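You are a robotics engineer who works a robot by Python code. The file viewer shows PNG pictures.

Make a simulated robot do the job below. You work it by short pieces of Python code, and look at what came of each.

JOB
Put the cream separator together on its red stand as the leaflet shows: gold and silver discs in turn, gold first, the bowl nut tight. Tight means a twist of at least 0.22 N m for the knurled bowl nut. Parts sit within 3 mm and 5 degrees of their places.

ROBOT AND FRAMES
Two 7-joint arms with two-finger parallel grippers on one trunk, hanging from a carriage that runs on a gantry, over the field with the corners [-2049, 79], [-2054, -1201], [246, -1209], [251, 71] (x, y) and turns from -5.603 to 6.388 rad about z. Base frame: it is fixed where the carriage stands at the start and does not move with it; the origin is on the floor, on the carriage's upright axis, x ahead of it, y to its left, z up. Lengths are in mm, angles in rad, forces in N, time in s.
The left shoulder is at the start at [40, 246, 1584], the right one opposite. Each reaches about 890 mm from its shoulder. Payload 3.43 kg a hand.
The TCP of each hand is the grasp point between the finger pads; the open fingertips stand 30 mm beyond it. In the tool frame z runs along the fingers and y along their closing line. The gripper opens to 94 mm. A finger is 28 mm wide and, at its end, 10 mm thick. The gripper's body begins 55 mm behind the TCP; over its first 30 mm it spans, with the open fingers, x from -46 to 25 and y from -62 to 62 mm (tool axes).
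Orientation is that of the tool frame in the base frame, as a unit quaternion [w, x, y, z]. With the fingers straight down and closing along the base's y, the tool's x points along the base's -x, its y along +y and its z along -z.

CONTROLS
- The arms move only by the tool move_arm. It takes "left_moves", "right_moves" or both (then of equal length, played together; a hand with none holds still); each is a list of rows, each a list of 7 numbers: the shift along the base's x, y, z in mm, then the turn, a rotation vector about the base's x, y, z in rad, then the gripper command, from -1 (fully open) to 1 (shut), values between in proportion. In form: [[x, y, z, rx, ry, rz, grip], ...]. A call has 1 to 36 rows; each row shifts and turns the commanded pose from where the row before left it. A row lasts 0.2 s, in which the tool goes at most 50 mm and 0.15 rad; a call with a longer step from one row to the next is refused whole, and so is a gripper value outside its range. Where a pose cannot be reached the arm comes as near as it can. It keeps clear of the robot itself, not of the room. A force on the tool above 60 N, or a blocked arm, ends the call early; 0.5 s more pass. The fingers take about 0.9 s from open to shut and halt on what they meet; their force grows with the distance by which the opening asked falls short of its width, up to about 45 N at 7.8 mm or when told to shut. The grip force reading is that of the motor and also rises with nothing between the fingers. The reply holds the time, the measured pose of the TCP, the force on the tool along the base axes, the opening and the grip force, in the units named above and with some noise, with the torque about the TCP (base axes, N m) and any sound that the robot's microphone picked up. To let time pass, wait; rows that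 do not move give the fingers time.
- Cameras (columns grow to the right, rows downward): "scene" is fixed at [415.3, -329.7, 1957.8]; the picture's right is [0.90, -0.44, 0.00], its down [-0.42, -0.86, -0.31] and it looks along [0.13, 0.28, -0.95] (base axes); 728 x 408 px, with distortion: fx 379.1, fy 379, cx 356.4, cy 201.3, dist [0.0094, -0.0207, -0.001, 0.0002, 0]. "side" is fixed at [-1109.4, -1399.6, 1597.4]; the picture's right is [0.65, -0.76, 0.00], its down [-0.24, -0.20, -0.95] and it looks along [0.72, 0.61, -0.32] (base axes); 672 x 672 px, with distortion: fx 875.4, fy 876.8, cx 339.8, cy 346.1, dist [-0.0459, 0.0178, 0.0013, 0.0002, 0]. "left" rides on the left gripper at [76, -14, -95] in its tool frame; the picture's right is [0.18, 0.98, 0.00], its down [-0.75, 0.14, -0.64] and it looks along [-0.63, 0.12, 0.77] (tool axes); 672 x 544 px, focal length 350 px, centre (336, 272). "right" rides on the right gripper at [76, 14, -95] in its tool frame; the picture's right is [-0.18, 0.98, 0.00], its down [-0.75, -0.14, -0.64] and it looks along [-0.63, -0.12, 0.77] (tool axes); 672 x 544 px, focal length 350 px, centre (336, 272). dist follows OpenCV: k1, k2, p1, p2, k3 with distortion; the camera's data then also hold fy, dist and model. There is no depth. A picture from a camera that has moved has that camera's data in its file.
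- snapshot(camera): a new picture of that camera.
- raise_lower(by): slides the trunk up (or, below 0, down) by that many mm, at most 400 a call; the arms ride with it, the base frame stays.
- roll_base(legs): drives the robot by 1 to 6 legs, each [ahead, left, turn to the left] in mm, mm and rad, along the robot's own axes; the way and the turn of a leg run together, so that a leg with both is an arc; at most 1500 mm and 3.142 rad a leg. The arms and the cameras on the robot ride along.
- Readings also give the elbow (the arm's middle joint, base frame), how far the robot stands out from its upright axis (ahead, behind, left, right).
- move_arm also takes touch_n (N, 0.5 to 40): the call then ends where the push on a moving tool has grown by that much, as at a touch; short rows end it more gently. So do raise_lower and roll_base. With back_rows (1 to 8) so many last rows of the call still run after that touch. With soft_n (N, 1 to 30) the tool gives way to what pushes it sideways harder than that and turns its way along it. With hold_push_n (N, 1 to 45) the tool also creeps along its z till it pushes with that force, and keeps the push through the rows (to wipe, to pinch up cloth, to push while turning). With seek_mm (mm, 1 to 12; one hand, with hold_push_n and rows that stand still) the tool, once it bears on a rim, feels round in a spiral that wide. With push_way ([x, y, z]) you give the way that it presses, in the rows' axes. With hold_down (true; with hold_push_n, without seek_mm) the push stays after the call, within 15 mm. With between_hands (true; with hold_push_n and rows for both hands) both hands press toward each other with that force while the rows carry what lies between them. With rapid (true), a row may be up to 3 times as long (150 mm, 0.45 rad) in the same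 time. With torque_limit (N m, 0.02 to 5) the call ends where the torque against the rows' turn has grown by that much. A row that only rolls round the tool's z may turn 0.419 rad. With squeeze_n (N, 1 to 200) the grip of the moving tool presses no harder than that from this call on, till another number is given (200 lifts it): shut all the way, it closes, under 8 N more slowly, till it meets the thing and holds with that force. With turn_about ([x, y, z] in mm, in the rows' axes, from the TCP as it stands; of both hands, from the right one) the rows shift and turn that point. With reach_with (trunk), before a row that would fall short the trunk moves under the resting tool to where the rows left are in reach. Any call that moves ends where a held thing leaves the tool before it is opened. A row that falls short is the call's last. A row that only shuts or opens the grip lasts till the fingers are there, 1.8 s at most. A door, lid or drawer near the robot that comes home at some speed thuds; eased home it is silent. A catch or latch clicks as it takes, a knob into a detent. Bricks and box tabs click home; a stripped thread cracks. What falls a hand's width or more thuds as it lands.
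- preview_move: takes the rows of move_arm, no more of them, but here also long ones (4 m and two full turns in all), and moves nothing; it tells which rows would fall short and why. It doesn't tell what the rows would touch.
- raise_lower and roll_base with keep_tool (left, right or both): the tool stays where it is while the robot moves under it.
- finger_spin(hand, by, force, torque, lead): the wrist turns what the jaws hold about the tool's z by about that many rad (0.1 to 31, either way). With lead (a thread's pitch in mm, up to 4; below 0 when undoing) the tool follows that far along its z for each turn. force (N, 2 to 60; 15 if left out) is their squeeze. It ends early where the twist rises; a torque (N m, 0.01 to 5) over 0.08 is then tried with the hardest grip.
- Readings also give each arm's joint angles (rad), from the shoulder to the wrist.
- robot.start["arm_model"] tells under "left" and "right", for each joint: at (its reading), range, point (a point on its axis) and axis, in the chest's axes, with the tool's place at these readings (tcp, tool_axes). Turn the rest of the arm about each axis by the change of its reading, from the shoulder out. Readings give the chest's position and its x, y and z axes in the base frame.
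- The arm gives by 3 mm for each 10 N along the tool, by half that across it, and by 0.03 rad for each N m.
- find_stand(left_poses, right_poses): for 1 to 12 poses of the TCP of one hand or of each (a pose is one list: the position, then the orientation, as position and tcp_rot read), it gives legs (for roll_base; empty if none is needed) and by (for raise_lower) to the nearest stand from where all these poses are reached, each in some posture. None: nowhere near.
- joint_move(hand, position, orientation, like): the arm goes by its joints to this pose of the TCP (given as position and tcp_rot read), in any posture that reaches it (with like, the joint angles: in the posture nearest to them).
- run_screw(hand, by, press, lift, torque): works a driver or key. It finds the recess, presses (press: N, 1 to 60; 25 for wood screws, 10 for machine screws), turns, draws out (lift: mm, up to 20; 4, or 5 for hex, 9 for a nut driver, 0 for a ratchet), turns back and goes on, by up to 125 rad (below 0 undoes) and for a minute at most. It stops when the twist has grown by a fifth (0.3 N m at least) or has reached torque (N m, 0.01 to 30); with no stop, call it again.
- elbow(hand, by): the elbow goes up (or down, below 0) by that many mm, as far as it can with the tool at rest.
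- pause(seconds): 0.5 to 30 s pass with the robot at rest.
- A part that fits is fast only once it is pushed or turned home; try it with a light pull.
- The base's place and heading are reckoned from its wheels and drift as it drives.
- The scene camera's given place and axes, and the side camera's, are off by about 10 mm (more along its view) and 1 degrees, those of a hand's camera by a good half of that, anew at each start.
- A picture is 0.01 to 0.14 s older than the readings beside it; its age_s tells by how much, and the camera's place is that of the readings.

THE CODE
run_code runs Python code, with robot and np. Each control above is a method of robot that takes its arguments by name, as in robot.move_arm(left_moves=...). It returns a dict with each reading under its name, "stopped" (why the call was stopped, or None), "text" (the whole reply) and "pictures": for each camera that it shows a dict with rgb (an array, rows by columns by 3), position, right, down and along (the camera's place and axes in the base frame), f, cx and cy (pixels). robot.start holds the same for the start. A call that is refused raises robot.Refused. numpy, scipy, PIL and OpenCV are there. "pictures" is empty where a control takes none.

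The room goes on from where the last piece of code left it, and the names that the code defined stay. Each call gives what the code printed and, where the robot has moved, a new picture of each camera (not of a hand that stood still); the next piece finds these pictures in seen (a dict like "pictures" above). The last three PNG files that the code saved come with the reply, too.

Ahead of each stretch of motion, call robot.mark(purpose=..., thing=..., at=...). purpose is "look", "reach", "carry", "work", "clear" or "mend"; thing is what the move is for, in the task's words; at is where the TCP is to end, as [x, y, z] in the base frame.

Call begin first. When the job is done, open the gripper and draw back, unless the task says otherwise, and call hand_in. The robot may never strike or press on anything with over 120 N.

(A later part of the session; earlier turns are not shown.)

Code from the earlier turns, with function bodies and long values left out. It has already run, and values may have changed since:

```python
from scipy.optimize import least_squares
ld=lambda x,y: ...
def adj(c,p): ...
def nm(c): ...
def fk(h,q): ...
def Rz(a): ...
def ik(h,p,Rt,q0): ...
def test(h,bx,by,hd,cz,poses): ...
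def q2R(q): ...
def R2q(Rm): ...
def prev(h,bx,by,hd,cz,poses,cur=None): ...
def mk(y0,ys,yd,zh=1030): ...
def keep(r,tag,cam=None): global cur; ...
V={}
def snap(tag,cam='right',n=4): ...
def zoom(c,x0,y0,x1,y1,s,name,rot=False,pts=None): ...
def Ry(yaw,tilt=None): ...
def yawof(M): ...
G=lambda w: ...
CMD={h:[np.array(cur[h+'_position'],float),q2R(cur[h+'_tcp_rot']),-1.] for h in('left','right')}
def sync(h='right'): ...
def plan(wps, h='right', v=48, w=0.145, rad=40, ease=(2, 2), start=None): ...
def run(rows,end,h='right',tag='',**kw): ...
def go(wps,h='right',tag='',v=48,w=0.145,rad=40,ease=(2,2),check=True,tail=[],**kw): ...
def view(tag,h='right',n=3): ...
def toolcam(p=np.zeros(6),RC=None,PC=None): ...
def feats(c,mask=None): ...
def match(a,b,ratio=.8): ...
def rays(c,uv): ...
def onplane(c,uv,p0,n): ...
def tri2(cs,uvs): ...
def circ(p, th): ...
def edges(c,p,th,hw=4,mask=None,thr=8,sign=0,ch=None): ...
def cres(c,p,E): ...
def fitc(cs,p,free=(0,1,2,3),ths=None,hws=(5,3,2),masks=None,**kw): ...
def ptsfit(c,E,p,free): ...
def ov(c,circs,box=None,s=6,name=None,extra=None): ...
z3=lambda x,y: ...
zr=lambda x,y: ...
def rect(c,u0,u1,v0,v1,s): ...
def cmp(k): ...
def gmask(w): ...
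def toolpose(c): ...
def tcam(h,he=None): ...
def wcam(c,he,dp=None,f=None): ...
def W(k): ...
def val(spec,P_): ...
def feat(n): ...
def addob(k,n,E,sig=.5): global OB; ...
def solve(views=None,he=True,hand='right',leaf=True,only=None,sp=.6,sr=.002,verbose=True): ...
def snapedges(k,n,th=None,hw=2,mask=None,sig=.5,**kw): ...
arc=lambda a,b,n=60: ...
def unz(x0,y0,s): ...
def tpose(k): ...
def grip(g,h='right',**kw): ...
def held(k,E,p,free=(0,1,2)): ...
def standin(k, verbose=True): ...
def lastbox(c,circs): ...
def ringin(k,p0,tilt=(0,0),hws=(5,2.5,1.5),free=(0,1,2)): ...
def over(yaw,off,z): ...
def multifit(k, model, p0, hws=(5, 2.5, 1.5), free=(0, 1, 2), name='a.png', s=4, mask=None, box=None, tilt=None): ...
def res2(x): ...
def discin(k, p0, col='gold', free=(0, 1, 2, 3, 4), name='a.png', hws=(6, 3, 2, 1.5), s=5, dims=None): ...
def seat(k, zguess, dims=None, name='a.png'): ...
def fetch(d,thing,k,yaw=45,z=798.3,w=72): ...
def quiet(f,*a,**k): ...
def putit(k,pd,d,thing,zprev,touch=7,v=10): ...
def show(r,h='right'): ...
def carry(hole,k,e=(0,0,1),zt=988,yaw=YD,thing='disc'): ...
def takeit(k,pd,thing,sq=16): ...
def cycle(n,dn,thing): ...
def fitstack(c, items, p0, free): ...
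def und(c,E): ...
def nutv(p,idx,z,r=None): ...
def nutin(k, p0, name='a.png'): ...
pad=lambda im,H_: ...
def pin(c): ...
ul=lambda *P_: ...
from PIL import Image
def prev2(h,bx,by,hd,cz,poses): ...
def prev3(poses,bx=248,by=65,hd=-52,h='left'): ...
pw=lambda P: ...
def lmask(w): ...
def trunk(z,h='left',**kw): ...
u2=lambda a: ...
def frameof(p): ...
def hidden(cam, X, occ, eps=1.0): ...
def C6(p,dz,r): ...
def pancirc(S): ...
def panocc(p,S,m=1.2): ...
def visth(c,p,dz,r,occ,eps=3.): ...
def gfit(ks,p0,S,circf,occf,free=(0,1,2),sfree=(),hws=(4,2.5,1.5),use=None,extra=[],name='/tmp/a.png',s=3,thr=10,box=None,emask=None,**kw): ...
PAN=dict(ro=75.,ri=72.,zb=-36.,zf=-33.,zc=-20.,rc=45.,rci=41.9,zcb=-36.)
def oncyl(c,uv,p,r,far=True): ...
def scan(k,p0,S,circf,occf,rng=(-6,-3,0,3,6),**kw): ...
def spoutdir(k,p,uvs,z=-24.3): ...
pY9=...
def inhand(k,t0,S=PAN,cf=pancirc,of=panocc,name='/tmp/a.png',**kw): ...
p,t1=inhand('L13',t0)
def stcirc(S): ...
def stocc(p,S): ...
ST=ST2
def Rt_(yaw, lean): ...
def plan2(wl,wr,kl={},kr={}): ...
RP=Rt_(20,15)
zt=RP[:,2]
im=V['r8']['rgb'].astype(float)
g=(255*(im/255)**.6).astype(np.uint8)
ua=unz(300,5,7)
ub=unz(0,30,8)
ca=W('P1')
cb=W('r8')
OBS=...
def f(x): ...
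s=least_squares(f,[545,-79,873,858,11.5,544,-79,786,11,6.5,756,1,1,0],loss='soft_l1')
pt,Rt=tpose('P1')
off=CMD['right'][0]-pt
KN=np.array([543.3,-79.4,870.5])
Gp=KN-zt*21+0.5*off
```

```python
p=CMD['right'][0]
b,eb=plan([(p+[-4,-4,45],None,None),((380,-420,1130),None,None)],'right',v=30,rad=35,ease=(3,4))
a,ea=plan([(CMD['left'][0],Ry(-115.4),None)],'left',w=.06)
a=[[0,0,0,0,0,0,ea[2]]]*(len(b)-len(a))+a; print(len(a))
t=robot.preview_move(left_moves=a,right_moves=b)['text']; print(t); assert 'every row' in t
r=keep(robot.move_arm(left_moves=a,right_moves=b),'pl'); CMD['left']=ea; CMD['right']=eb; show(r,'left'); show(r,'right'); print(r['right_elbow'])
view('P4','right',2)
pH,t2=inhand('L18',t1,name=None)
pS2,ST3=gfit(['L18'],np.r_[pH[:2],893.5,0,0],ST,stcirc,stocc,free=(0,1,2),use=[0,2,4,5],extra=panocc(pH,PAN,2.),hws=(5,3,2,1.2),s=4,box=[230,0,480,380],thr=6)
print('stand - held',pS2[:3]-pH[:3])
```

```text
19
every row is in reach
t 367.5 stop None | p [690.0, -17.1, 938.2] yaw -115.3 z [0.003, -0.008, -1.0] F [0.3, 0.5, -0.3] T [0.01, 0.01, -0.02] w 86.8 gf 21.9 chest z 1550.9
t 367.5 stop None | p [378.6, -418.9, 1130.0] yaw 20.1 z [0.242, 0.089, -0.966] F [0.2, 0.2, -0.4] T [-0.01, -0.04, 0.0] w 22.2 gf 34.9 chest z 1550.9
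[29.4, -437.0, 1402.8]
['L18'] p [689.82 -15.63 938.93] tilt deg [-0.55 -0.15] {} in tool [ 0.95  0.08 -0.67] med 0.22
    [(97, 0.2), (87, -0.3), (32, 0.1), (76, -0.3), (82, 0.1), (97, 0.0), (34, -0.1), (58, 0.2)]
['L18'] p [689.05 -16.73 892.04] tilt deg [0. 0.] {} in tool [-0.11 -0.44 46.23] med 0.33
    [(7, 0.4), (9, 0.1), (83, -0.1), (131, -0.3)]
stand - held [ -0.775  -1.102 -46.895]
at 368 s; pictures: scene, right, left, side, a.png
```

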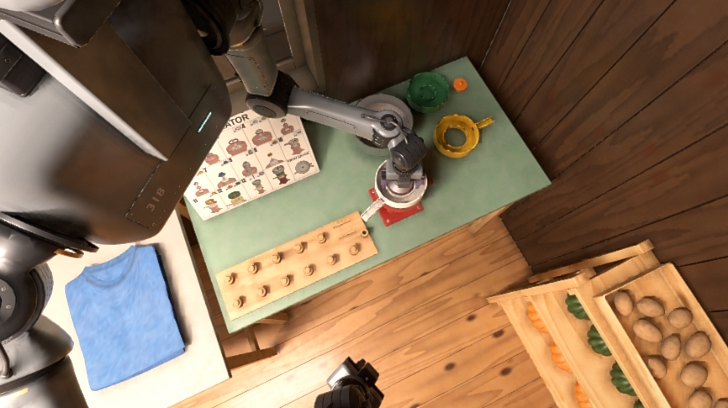

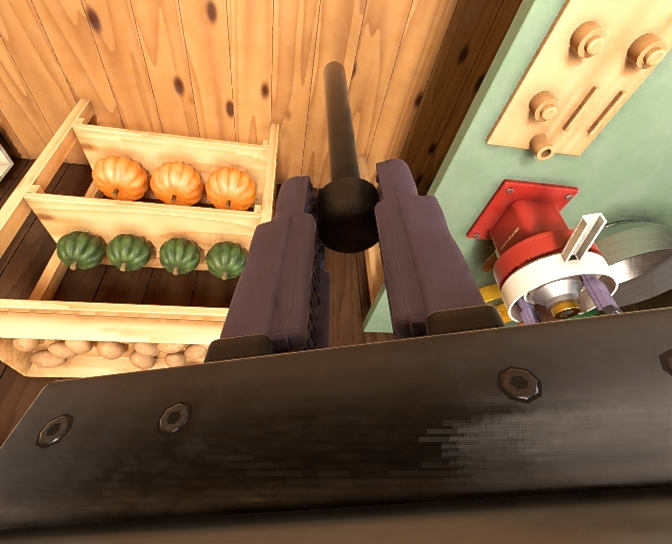

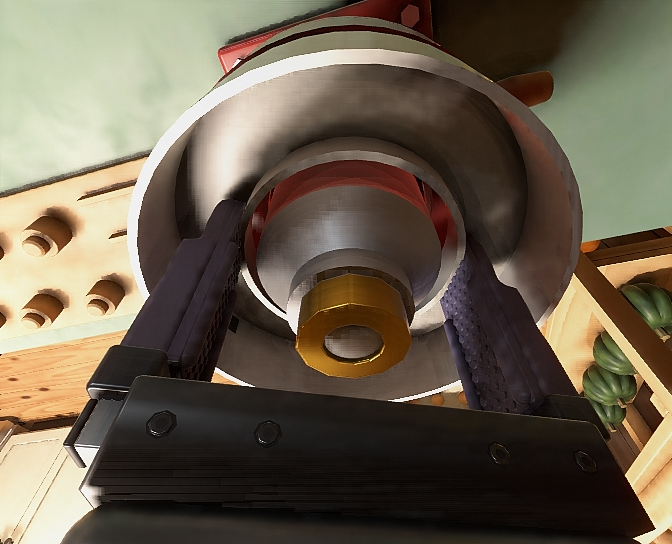

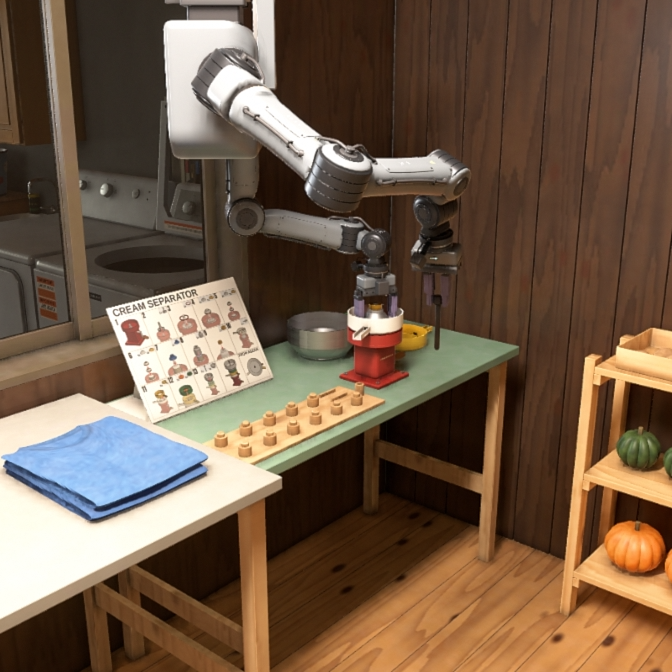

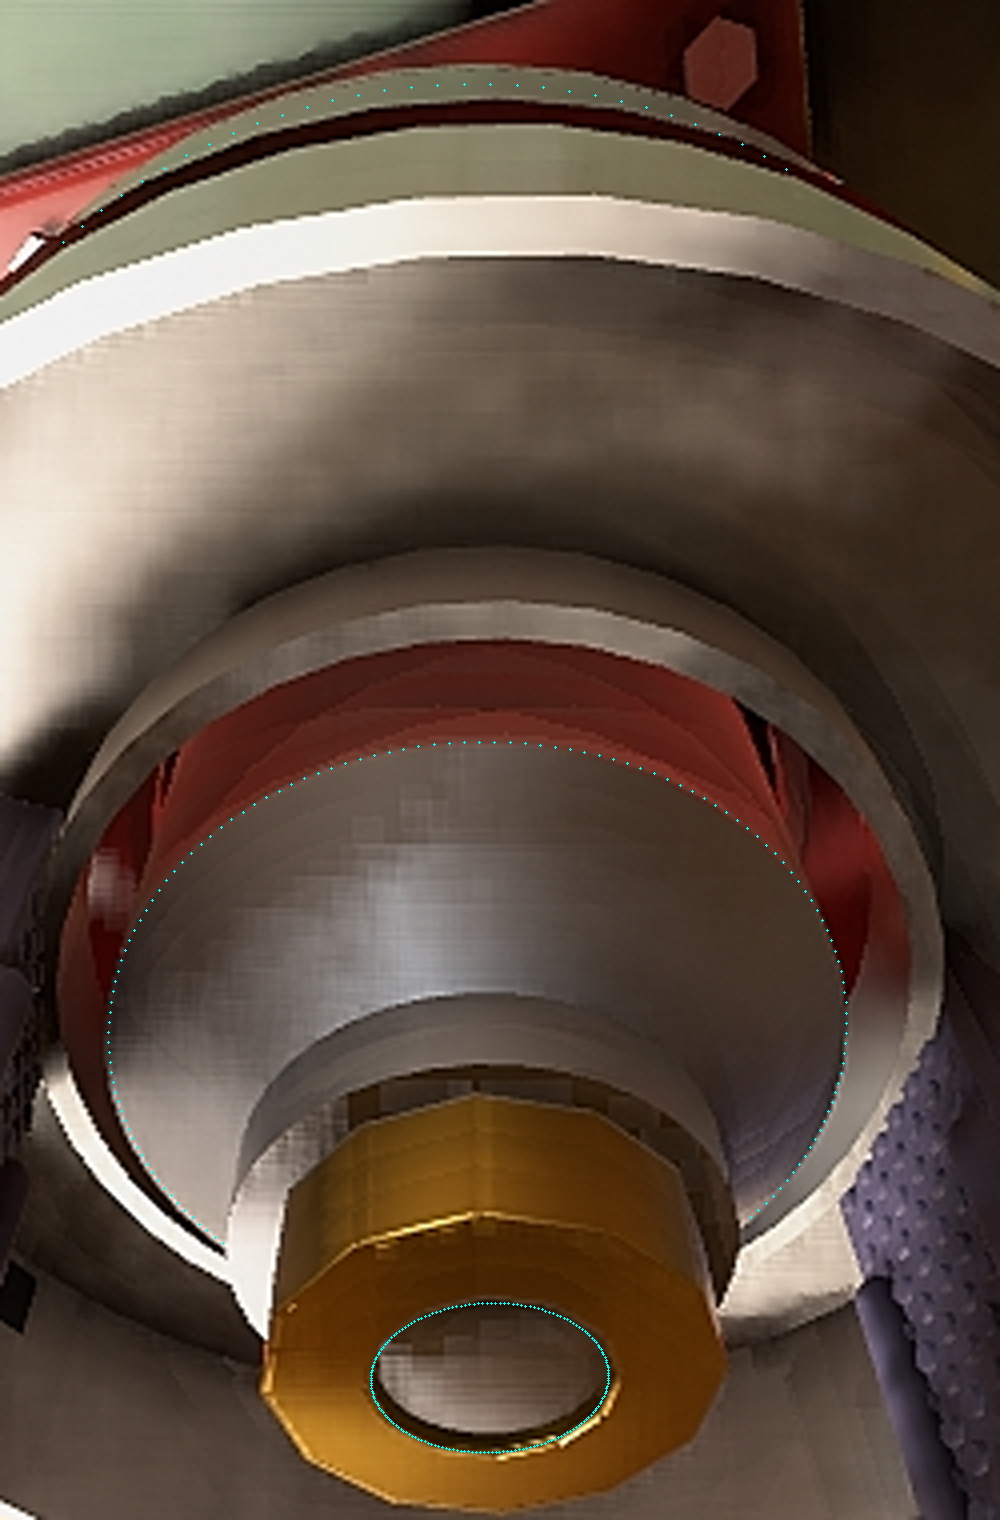

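```python
pt,Rt=tpose('L18'); g0=pt+Rt@np.array([1.6,-0.4,46.2])
pS3,_=gfit(['L18'],np.r_[g0,0,0],ST,stcirc,stocc,free=(0,1),use=[0,2],extra=panocc(pH,PAN,2.),hws=(2,1.2),s=5,box=[215,0,465,90],thr=6)
sk=C6(pH,-42,70)[:3]; print('stand - skirt',pS3[:3]-sk,'tool',Rt.T@(pS3[:3]-sk))
w=W('P4'); ov(w,[(pS3[0],pS3[1],pS3[2],75),C6(pH,0,75),C6(pH,-36,75)],box=[480,190,640,330],s=8,name='/tmp/b.png')
```

```text
['L18'] p [689.72 -15.31 892.05] tilt deg [0. 0.] {} in tool [ 1.47 -0.45 46.2 ] med 0.16
    [(36, 0.1), (33, -0.1)]
stand - skirt [-0.219  0.728 -4.881] tool [ 0.592 -0.539  4.875]
at 368 s; pictures: a.png, b.png
```

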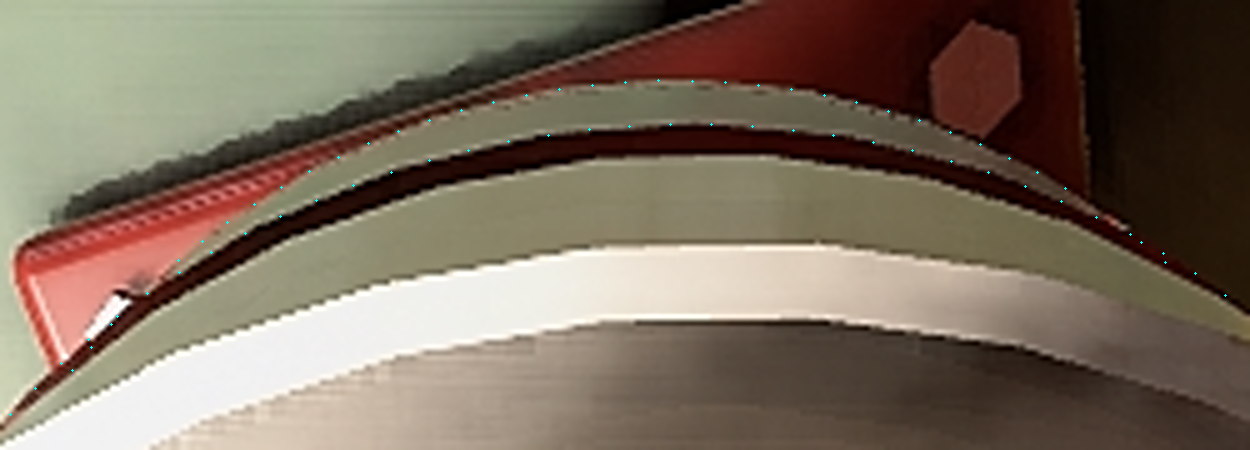

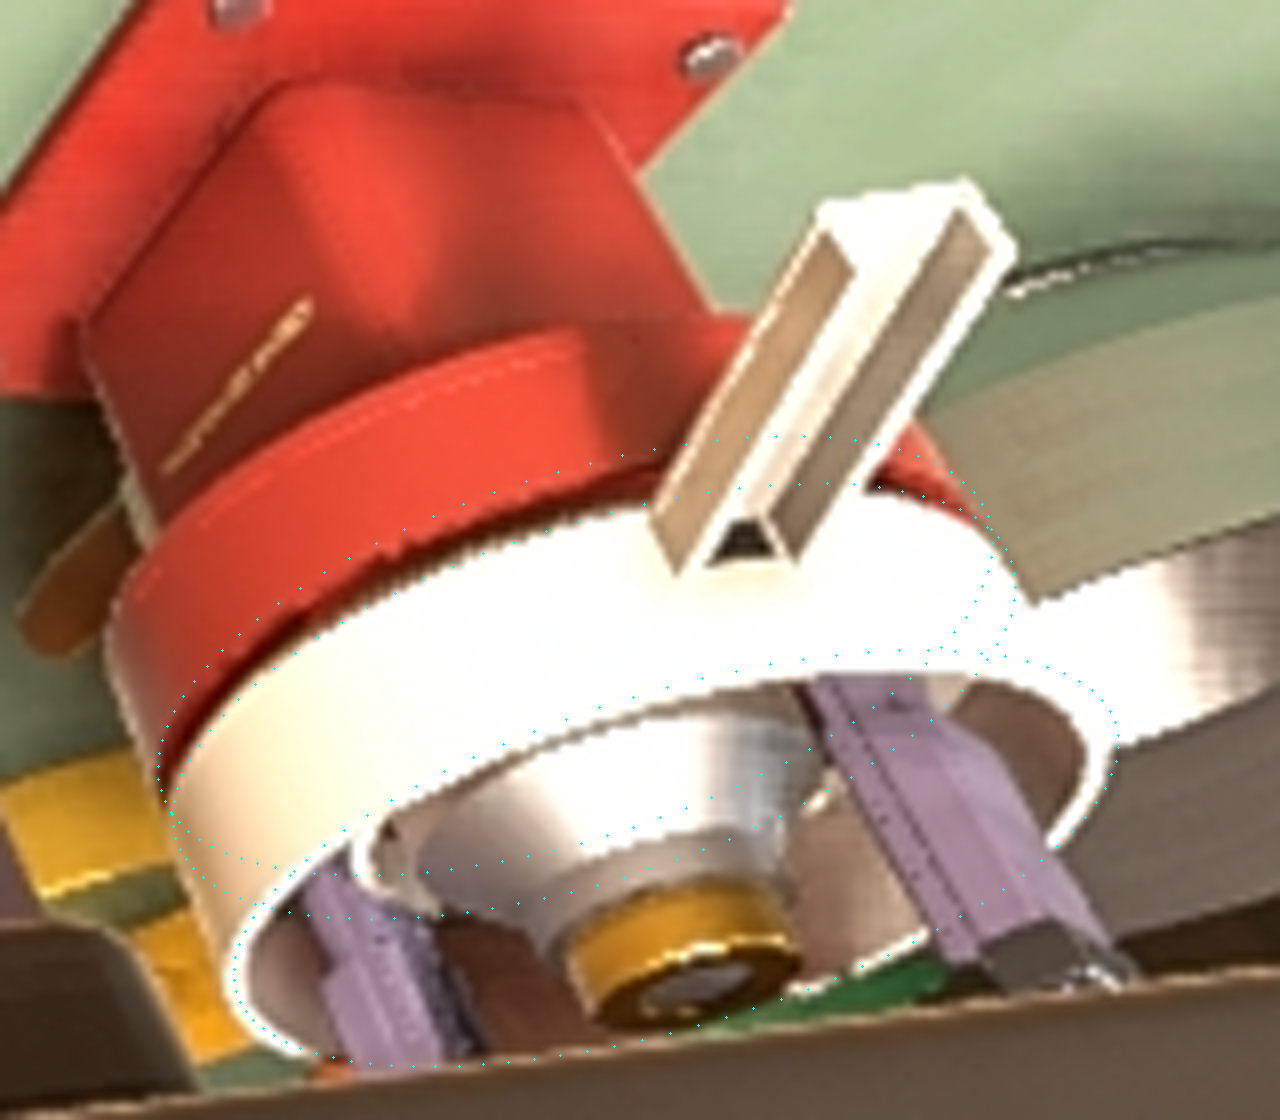

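```python
robot.mark(purpose='carry',thing='white spout',at=[690,-17,927])
P=CMD['left'][0]+[-0.2,0.4,0]; R_=Ry(-115.4,[0.004,0.001,0])
go([(P+[0,0,-3],R_,None),(P+[0,0,-14.5],None,None)],'left',v=2.5,ease=(0,1),rad=1,touch_n=5)
pH,t2=inhand('L19',t1,name=None)
pS4,_=gfit(['L19'],pS2,ST,stcirc,stocc,free=(0,1,2),use=[4,5],extra=panocc(pH,PAN,2.),hws=(5,3,2,1.2),s=3,box=[200,0,500,420],thr=6)
print('stand - held',pS4[:3]-pH[:3])
view('P5','right',2); zoom(V['P5'],480,190,640,330,8,'/tmp/b.png')
```

```text
t 369.4 stop stopped in row 7 (left hand): the force on the tool changed by as much as was asked; the commanded pose now lies on the row's line, as far along as the tool got | p [688.9, -17.5, 928.0] yaw -115.4 z [-0.001, 0.002, -1.0] F [-0.4, -0.1, 0.2] T [-0.11, -0.05, -0.02] w 86.8 gf 22.4 chest z 1550.9
['L19'] p [689.53 -16.78 929.84] tilt deg [-0.08  0.09] {} in tool [ 1.    0.1  -0.79] med 0.24
    [(95, 0.3), (96, -0.3), (31, 0.1), (64, -0.3), (79, 0.1), (80, -0.0), (26, -0.1), (51, 0.2)]
['L19'] p [689.48 -17.09 892.77] tilt deg [0. 0.] {} in tool [ 0.65  0.21 36.28] med 0.42
    [(66, 0.2), (158, -0.3)]
stand - held [ -0.05   -0.309 -37.067]
at 369 s; pictures: scene, left, side, a.png, b.png
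```

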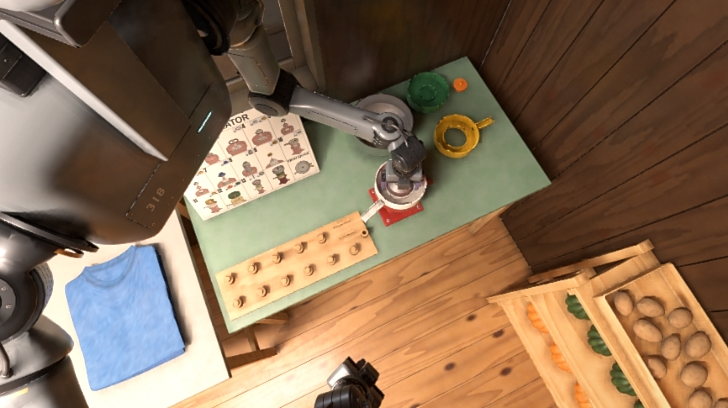

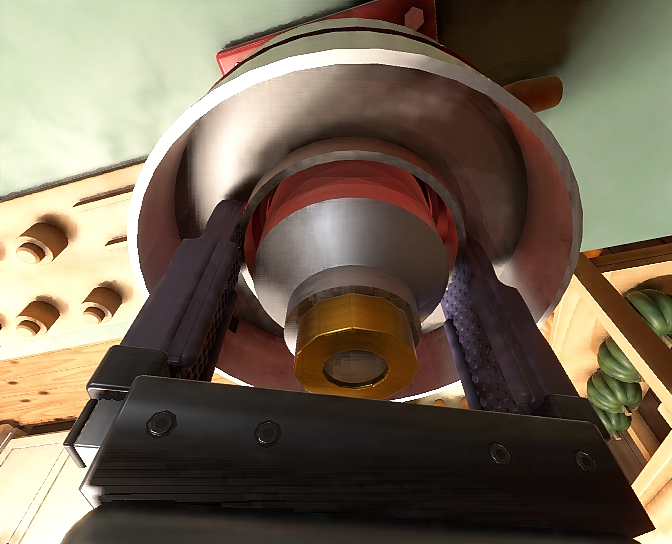

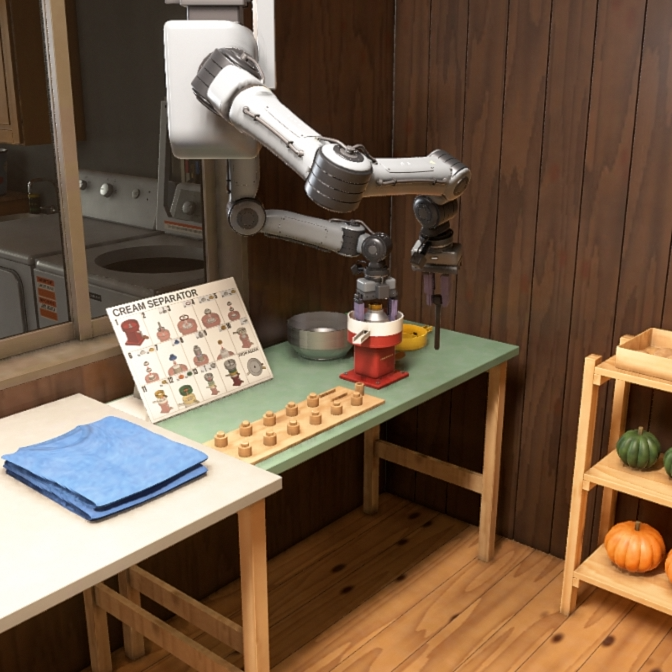

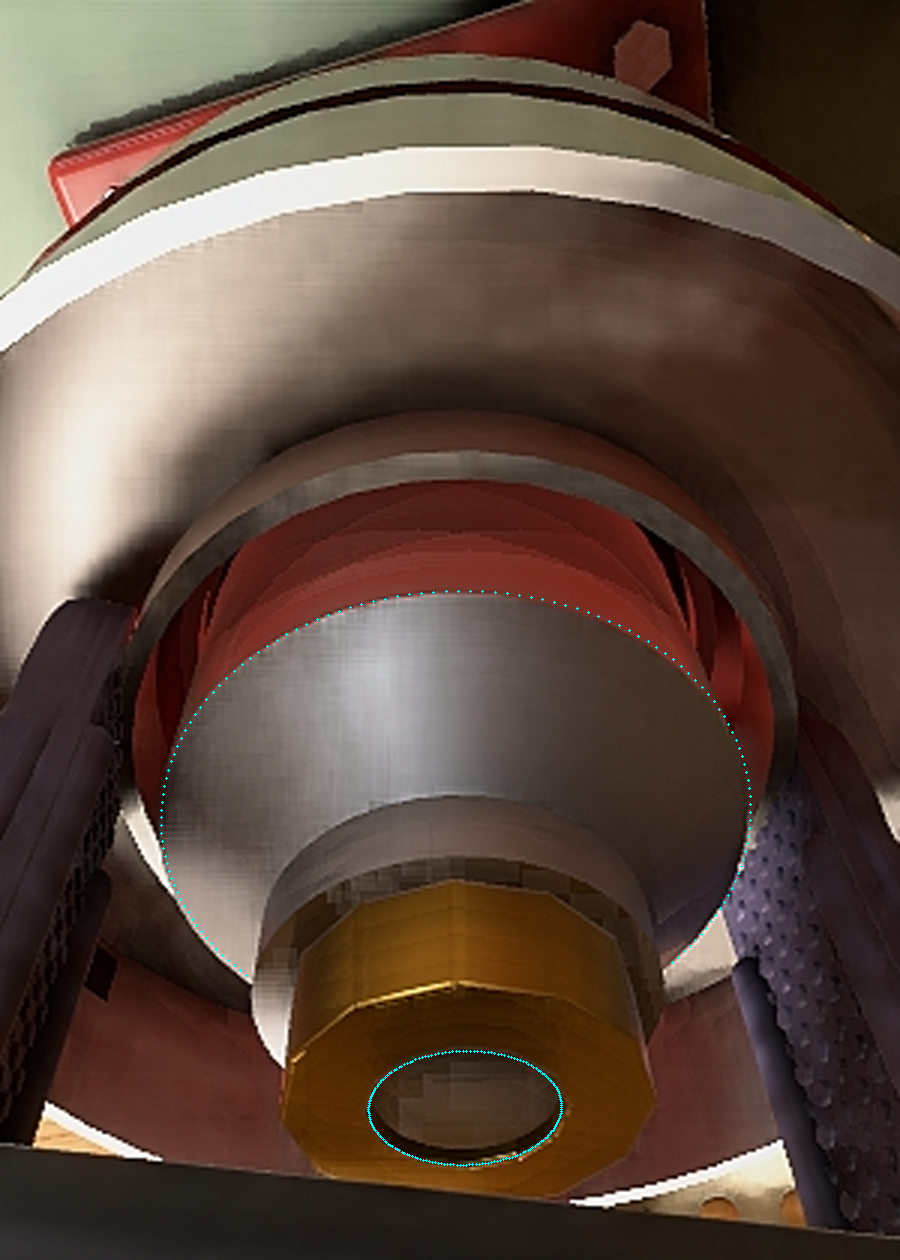

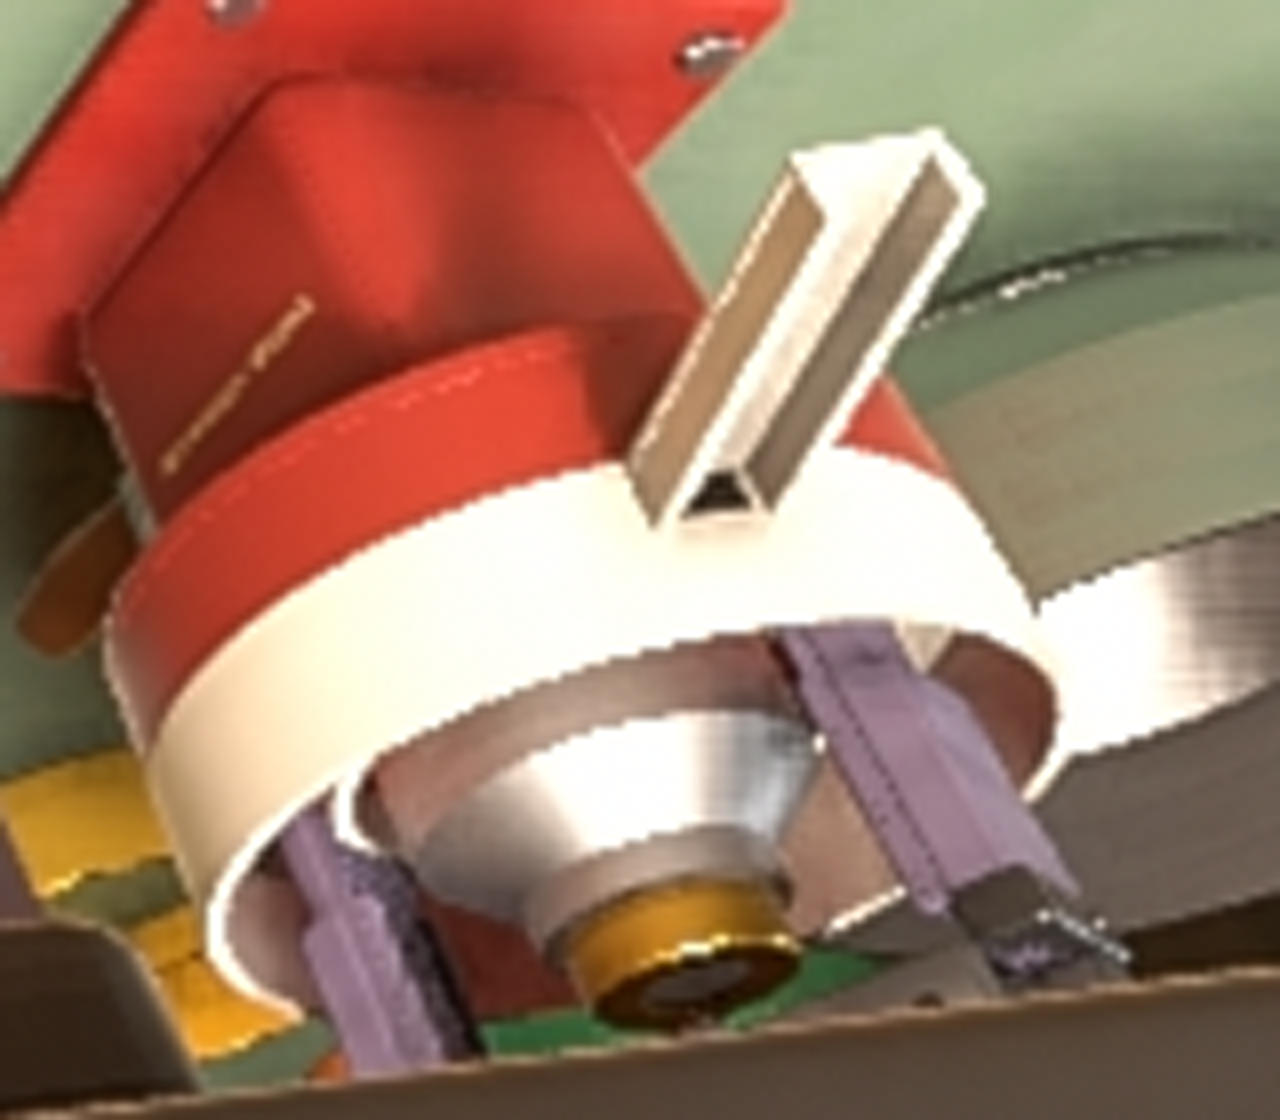

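```python
pt,Rt=tpose('L19')
pS3,_=gfit(['L19'],np.r_[pt+Rt@np.array([2.2,0.2,36.3]),0,0],ST,stcirc,stocc,free=(0,1),use=[0,2],extra=panocc(pH,PAN,.5),hws=(2,1.2),name=None,thr=6); print('stand - held',pS3[:3]-pH[:3])
zoom(V['L15'],290,255,370,315,12,'/tmp/a.png')
B=(220.8,54.2,-48.4)
for y0 in(-47,-137,43):
  for cz in(1450,1490,1530):
    print(y0,cz,prev3([((690,-17,1000),-115,1550),((983,102,990),y0,1550),((983,102,789),y0,1375),((983,102,789+cz-1375),y0,cz),((850,50,1015),y0-9,cz),((690,-17,1015),y0-18,cz),((690,-17,962),y0-18,cz)],*B)[:150])
for cz in(1375,1280): print('right',cz,prev3([((379,-419,1130),RP,cz)],*B,'right'))
```

```text
['L19'] p [689.87 -15.95 892.75] tilt deg [0. 0.] {} in tool [ 1.85  0.07 36.3 ] med 0.16
    [(36, 0.1), (32, -0.1)]
stand - held [  0.332   0.834 -37.085]
-47 1450 every row is in reach
-47 1490 every row is in reach
-47 1530 every row is in reach
-137 1450 every row is in reach
-137 1490 every row is in reach
-137 1530 every row is in reach
43 1450 every row is in reach
43 1490 every row is in reach
43 1530 every row is in reach
right 1375 every row is in reach
right 1280 every row is in reach
at 369 s; pictures: scene, side, a.png
```

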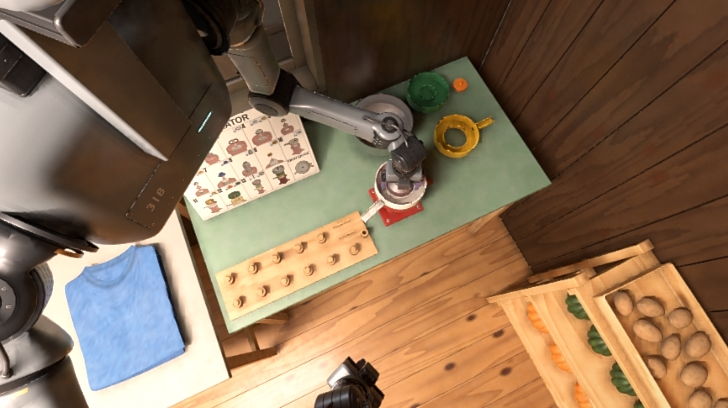

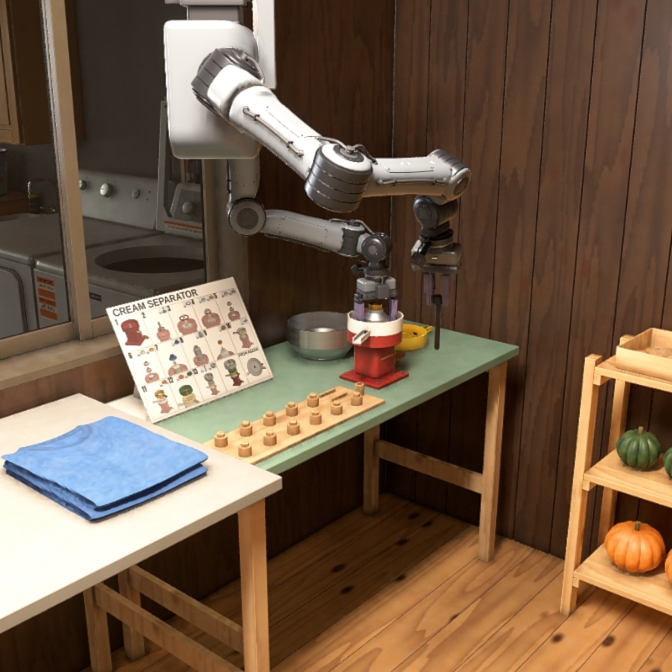

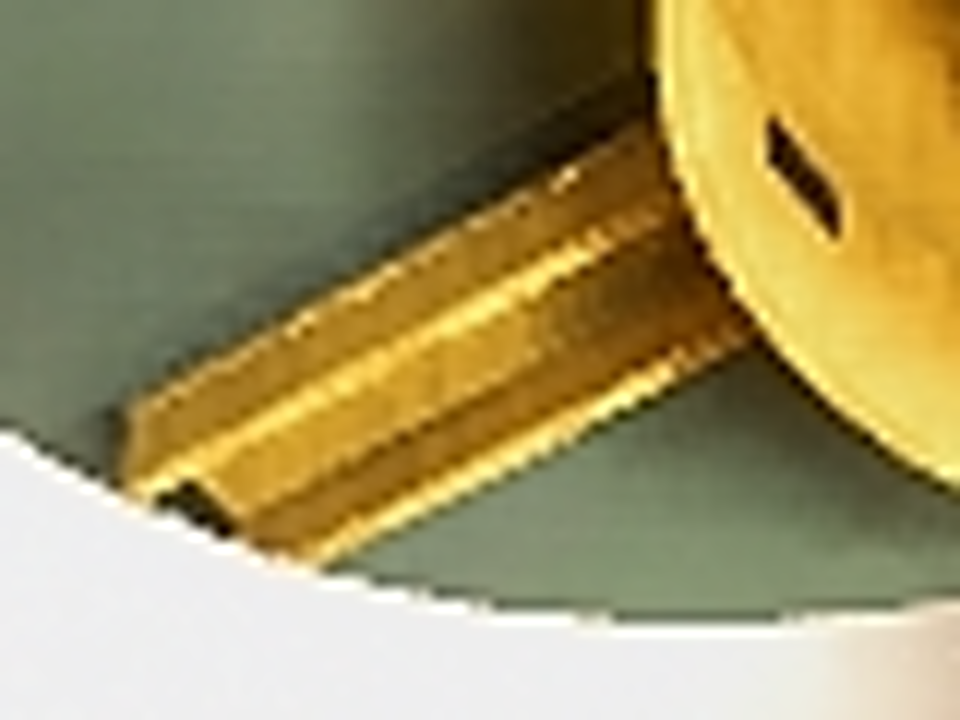

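```python
pY15,_=gfit(['L15'],pY9,PAN,pancirc,panocc,free=(0,1),extra=panocc(np.r_[963.11,-67.28,1014.64,0,0],PAN,2.),hws=(4,2,1.5),name=None)
a=oncyl(W('L15'),unz(290,255,12)((775,118),(765,160),(835,240),(842,205)),pY15,71.5); print(a,a[:,0].mean())
robot.mark(purpose='clear',thing='white spout',at=[689,-17,1005])
grip(-1,'left')
P=CMD['left'][0].copy()
go([(P+[0,0,22],None,None),(P+[0,0,78],None,None)],'left',v=20,ease=(5,0),rad=2)
view('L20','left',2)
pWs,_=gfit(['L20'],[689.5,-16.6,929,0,0],PAN,pancirc,panocc,free=(0,1,2,3,4),use=[0,1,2,3,7],extra=stocc(pS4,ST)[2:],hws=(3,2,1.5),s=3)
pS5,_=gfit(['L20'],pS4,ST,stcirc,stocc,free=(0,1,2),use=[4,5],extra=panocc(pWs,PAN,1.),hws=(3,2,1.2),name=None,thr=6); print(pWs[:3]-pS5[:3])
```

```text
['L15'] p [982.21 101.91 790.25] tilt deg [0. 0.] {} in tool [-134.12  103.98  223.56] med 0.09
    [(84, 0.0), (53, -0.1), (43, 0.1), (27, -0.2), (136, 0.0), (107, 0.1), (91, 0.1), (80, 0.0)]
[[ -2.671 -30.268]
 [ -5.075 -20.061]
 [  5.952 -20.816]
 [  7.381 -28.191]] 1.3969938956341406
t 370.2 stop None | p [690.6, -17.3, 928.0] yaw -115.4 z [-0.001, 0.002, -1.0] F [0.4, 0.2, 0.6] T [0.01, 0.03, 0.0] w 94.1 gf 0.0 chest z 1550.9
t 372.1 stop None | p [687.7, -17.4, 1006.1] yaw -115.4 z [-0.001, 0.002, -1.0] F [-0.2, 0.3, 0.0] T [-0.05, 0.0, 0.0] w 94.1 gf 0.0 chest z 1550.9
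['L20'] p [689.39 -16.01 928.75] tilt deg [-0.11  0.07] {} in tool [ 1.74  1.56 77.84] med 0.16
    [(153, 0.0), (150, 0.0), (28, 0.4), (124, -0.1), (65, 0.1)]
['L20'] p [688.62 -17.18 891.07] tilt deg [0. 0.] {} in tool [  0.3    1.39 115.51] med 0.23
    [(127, -0.0), (140, -0.2)]
[ 0.774  1.161 37.676]
at 372 s; pictures: scene, left, side, a.png
```

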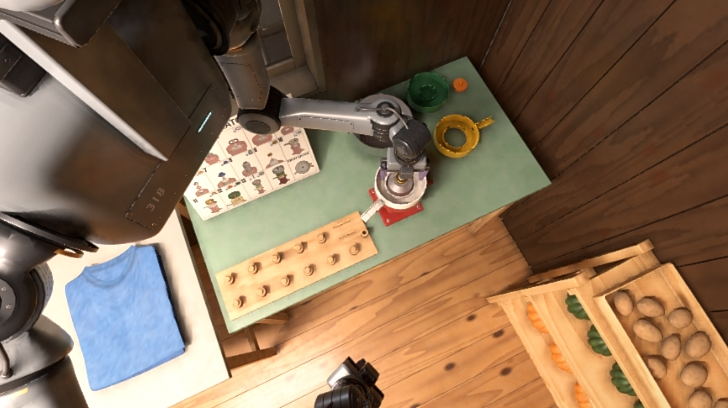

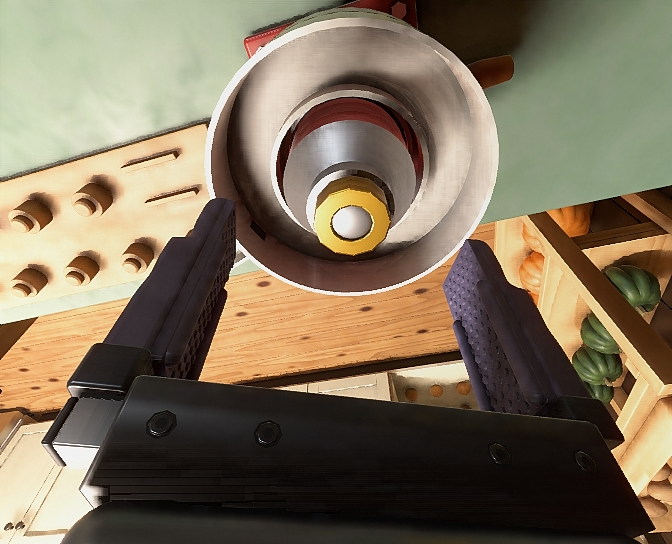

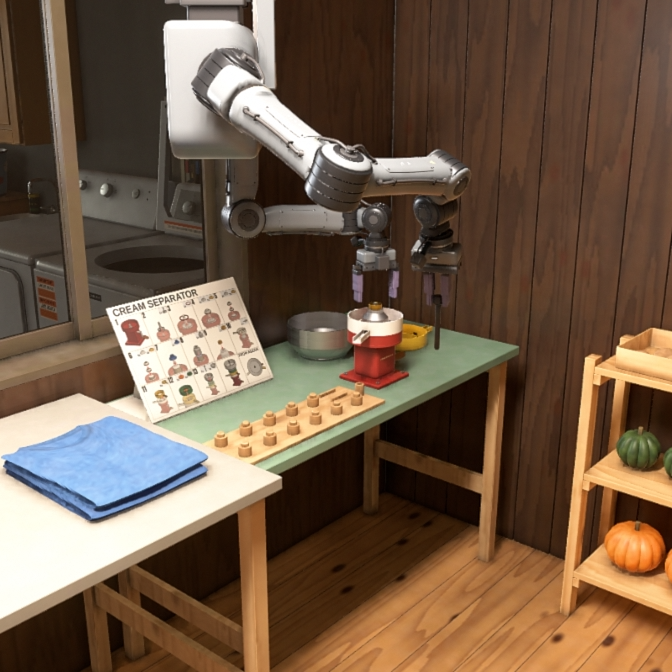

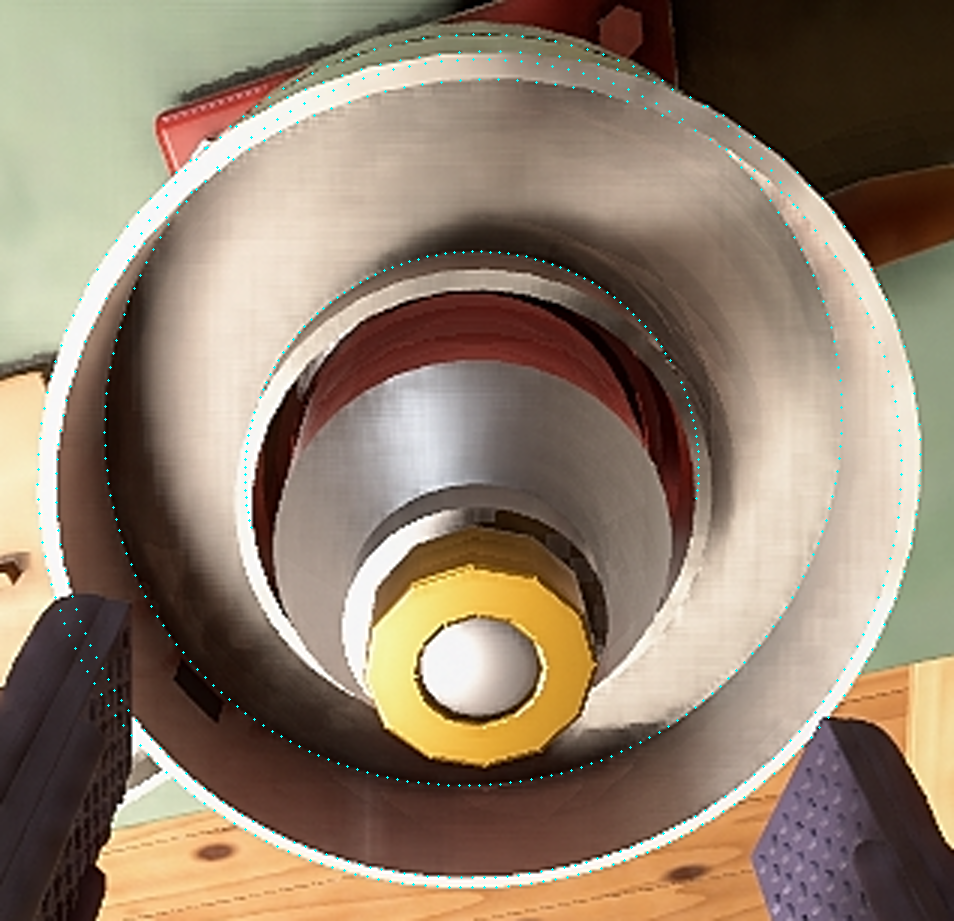

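```python
zoom(V['L20'],235,205,285,255,14,'/tmp/b.png')
def trunk2(z,**kw):
    z0=cur['chest position'][2]; r=keep(robot.raise_lower(by=float(z-z0),keep_tool='right',**kw),'trunk'); show(r,'left'); print('   right',r['right_position'],r['right_gripper_width'],r['right_grasp_force'],'elbows',r['left_elbow'],r['right_elbow'])
    CMD['left'][0]=CMD['left'][0]+[0,0,z-z0]
    if r['stopped']: sync('left')
    return r
P=np.array([982.8,102.2,0])
robot.mark(purpose='reach',thing='yellow spout',at=[982.8,102.2,790])
go([((760,10,1012),Ry(-98),None),(P+[0,0,992],Ry(-44),None)],'left',v=44,rad=40,ease=(1,3))
trunk2(1375)
c=view('L21','left'); pY,_=gfit(['L21'],pY9,PAN,pancirc,panocc,s=2,hws=(5,3,1.5))
```

```text
t 374.7 stop None | p [983.8, 103.1, 992.7] yaw -43.9 z [-0.003, 0.003, -1.0] F [0.0, -0.1, -0.4] T [0.01, 0.0, -0.02] w 94.1 gf 0.0 chest z 1550.9
t 378.0 stop None | p [982.4, 102.2, 816.8] yaw -43.9 z [-0.002, 0.001, -1.0] F [-0.2, -1.1, 1.2] T [0.0, 0.0, -0.03] w 94.1 gf 0.2 chest z 1373.8
   right [379.7, -417.4, 1130.6] 22.2 35.8 elbows [642.2, 162.1, 1108.3] [32.9, -473.2, 1350.6]
['L21'] p [982.36 100.56 790.01] tilt deg [0. 0.] {} in tool [-0.84 -1.08 27.1 ] med 0.15
    [(137, 0.0), (133, -0.2), (36, 0.4), (88, -0.2), (179, 0.1), (157, 0.1), (114, 0.0), (58, 0.2)]
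at 378 s; pictures: scene, left, side, b.png, a.png
```

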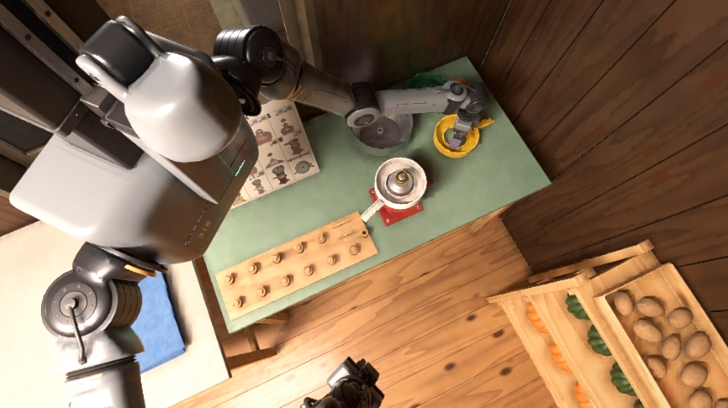

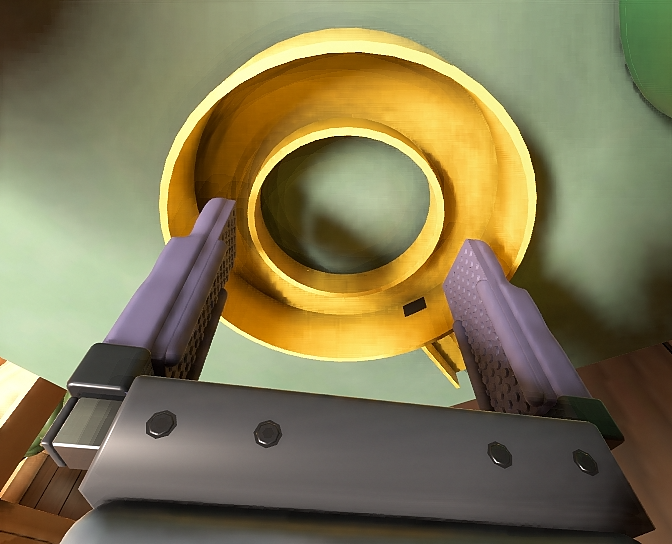

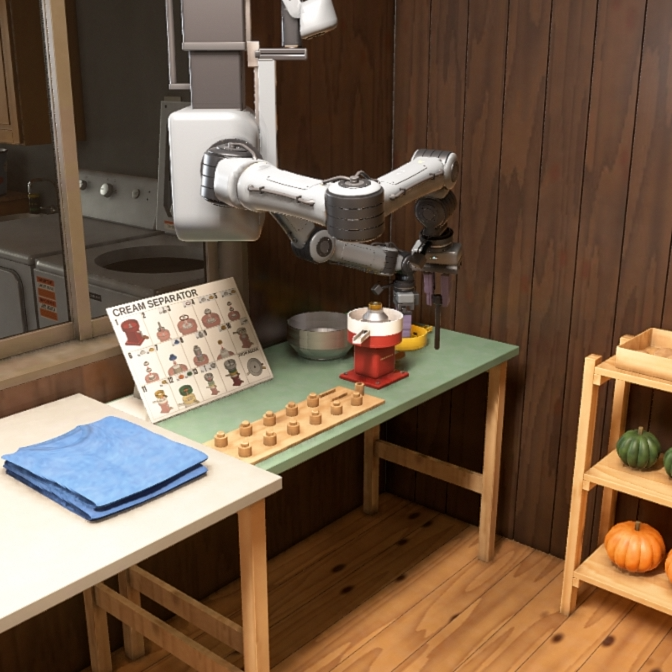

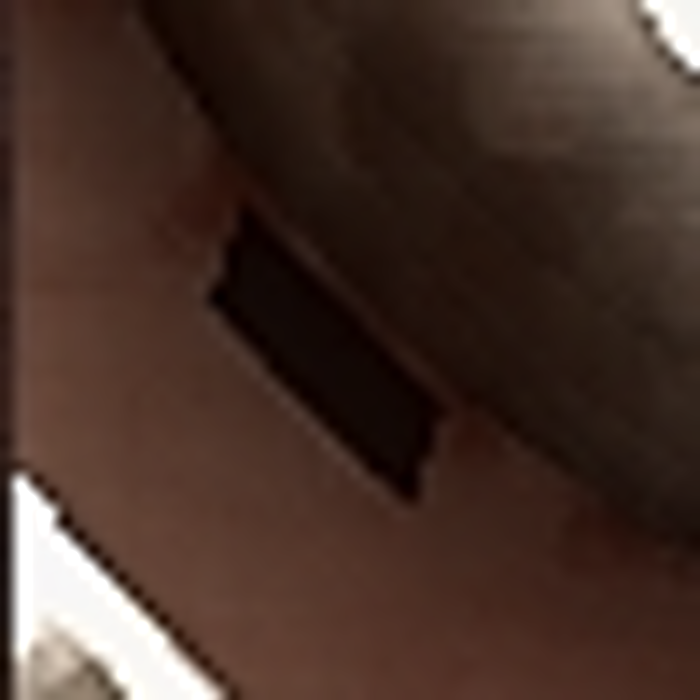

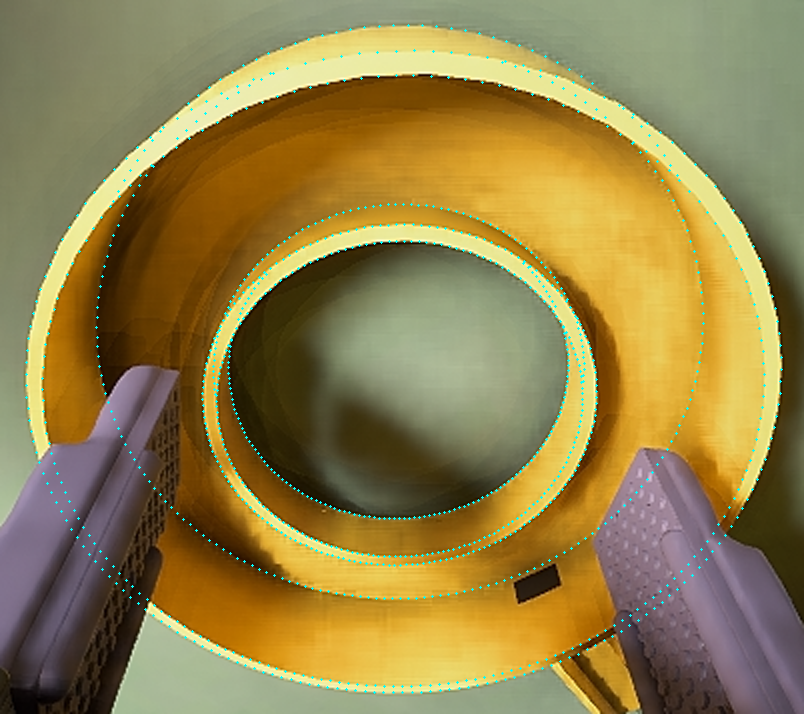

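```python
a=oncyl(W('L20'),unz(235,205,14)((245,200),(205,300),(413,503),(445,413)),pWs,71.5); print('white outlet',a[:,0].mean()%360)
pt,Rt=tpose('L21'); d=Rt@np.array([-0.6,-0.8,0]); d[2]=0; P=CMD['left'][0]+d
go([(P+[0,0,-8],None,None),(P+[0,0,-30],None,None)],'left',v=5,ease=(0,4),rad=2,touch_n=3)
c=view('L22','left',2); pY2,_=gfit(['L22'],pY,PAN,pancirc,panocc,s=2,hws=(5,3,1.5),name=None); pt,Rt=tpose('L22'); t0=Rt.T@(pY2[:3]-pt)
if t0[2]<2 and abs(t0[1])<2.5:
    grip(G(82.5),'left')
    robot.mark(purpose='carry',thing='yellow spout',at=[689.5,-16.5,964])
    go([(CMD['left'][0]+[0,0,8],None,None)],'left',v=4,ease=(1,0))
    pH,t1=inhand('L23',t0)
    zoom(V['L23'],400,300,460,360,12,'/tmp/b.png')
```

```text
white outlet 199.29111340784965
t 380.3 stop stopped in row 9 (left hand): the force on the tool changed by as much as was asked; the commanded pose now lies on the row's line, as far along as the tool got | p [983.2, 102.0, 789.4] yaw -43.9 z [-0.002, 0.001, -1.0] F [0.3, -0.2, 0.2] T [0.0, -0.05, 0.02] w 94.1 gf 0.2 chest z 1373.7
['L22'] p [984.24 101.19 790.74] tilt deg [0. 0.] {} in tool [-0.86  0.34 -0.83] med 0.16
    [(97, 0.2), (97, -0.3), (32, 0.4), (74, -0.2), (125, 0.1), (152, 0.0), (111, 0.0), (59, 0.2)]
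t 381.2 stop None | p [983.2, 102.0, 789.5] yaw -43.8 z [-0.003, -0.001, -1.0] F [0.3, 0.3, 0.8] T [-0.01, 0.14, -0.02] w 87.0 gf 22.6 chest z 1373.7
t 382.2 stop None | p [981.7, 101.7, 796.3] yaw -43.9 z [-0.004, -0.0, -1.0] F [-0.2, 0.5, -0.4] T [0.0, 0.01, -0.02] w 86.4 gf 22.4 chest z 1373.8
['L23'] p [982.24 100.93 798.37] tilt deg [-0.1   0.08] {} in tool [-0.85  0.11 -0.73] med 0.17
    [(90, 0.2), (98, -0.3), (32, 0.3), (75, -0.2), (120, 0.1), (129, 0.1), (104, 0.0), (56, 0.2)]
at 382 s; pictures: scene, left, side, a.png, b.png
```

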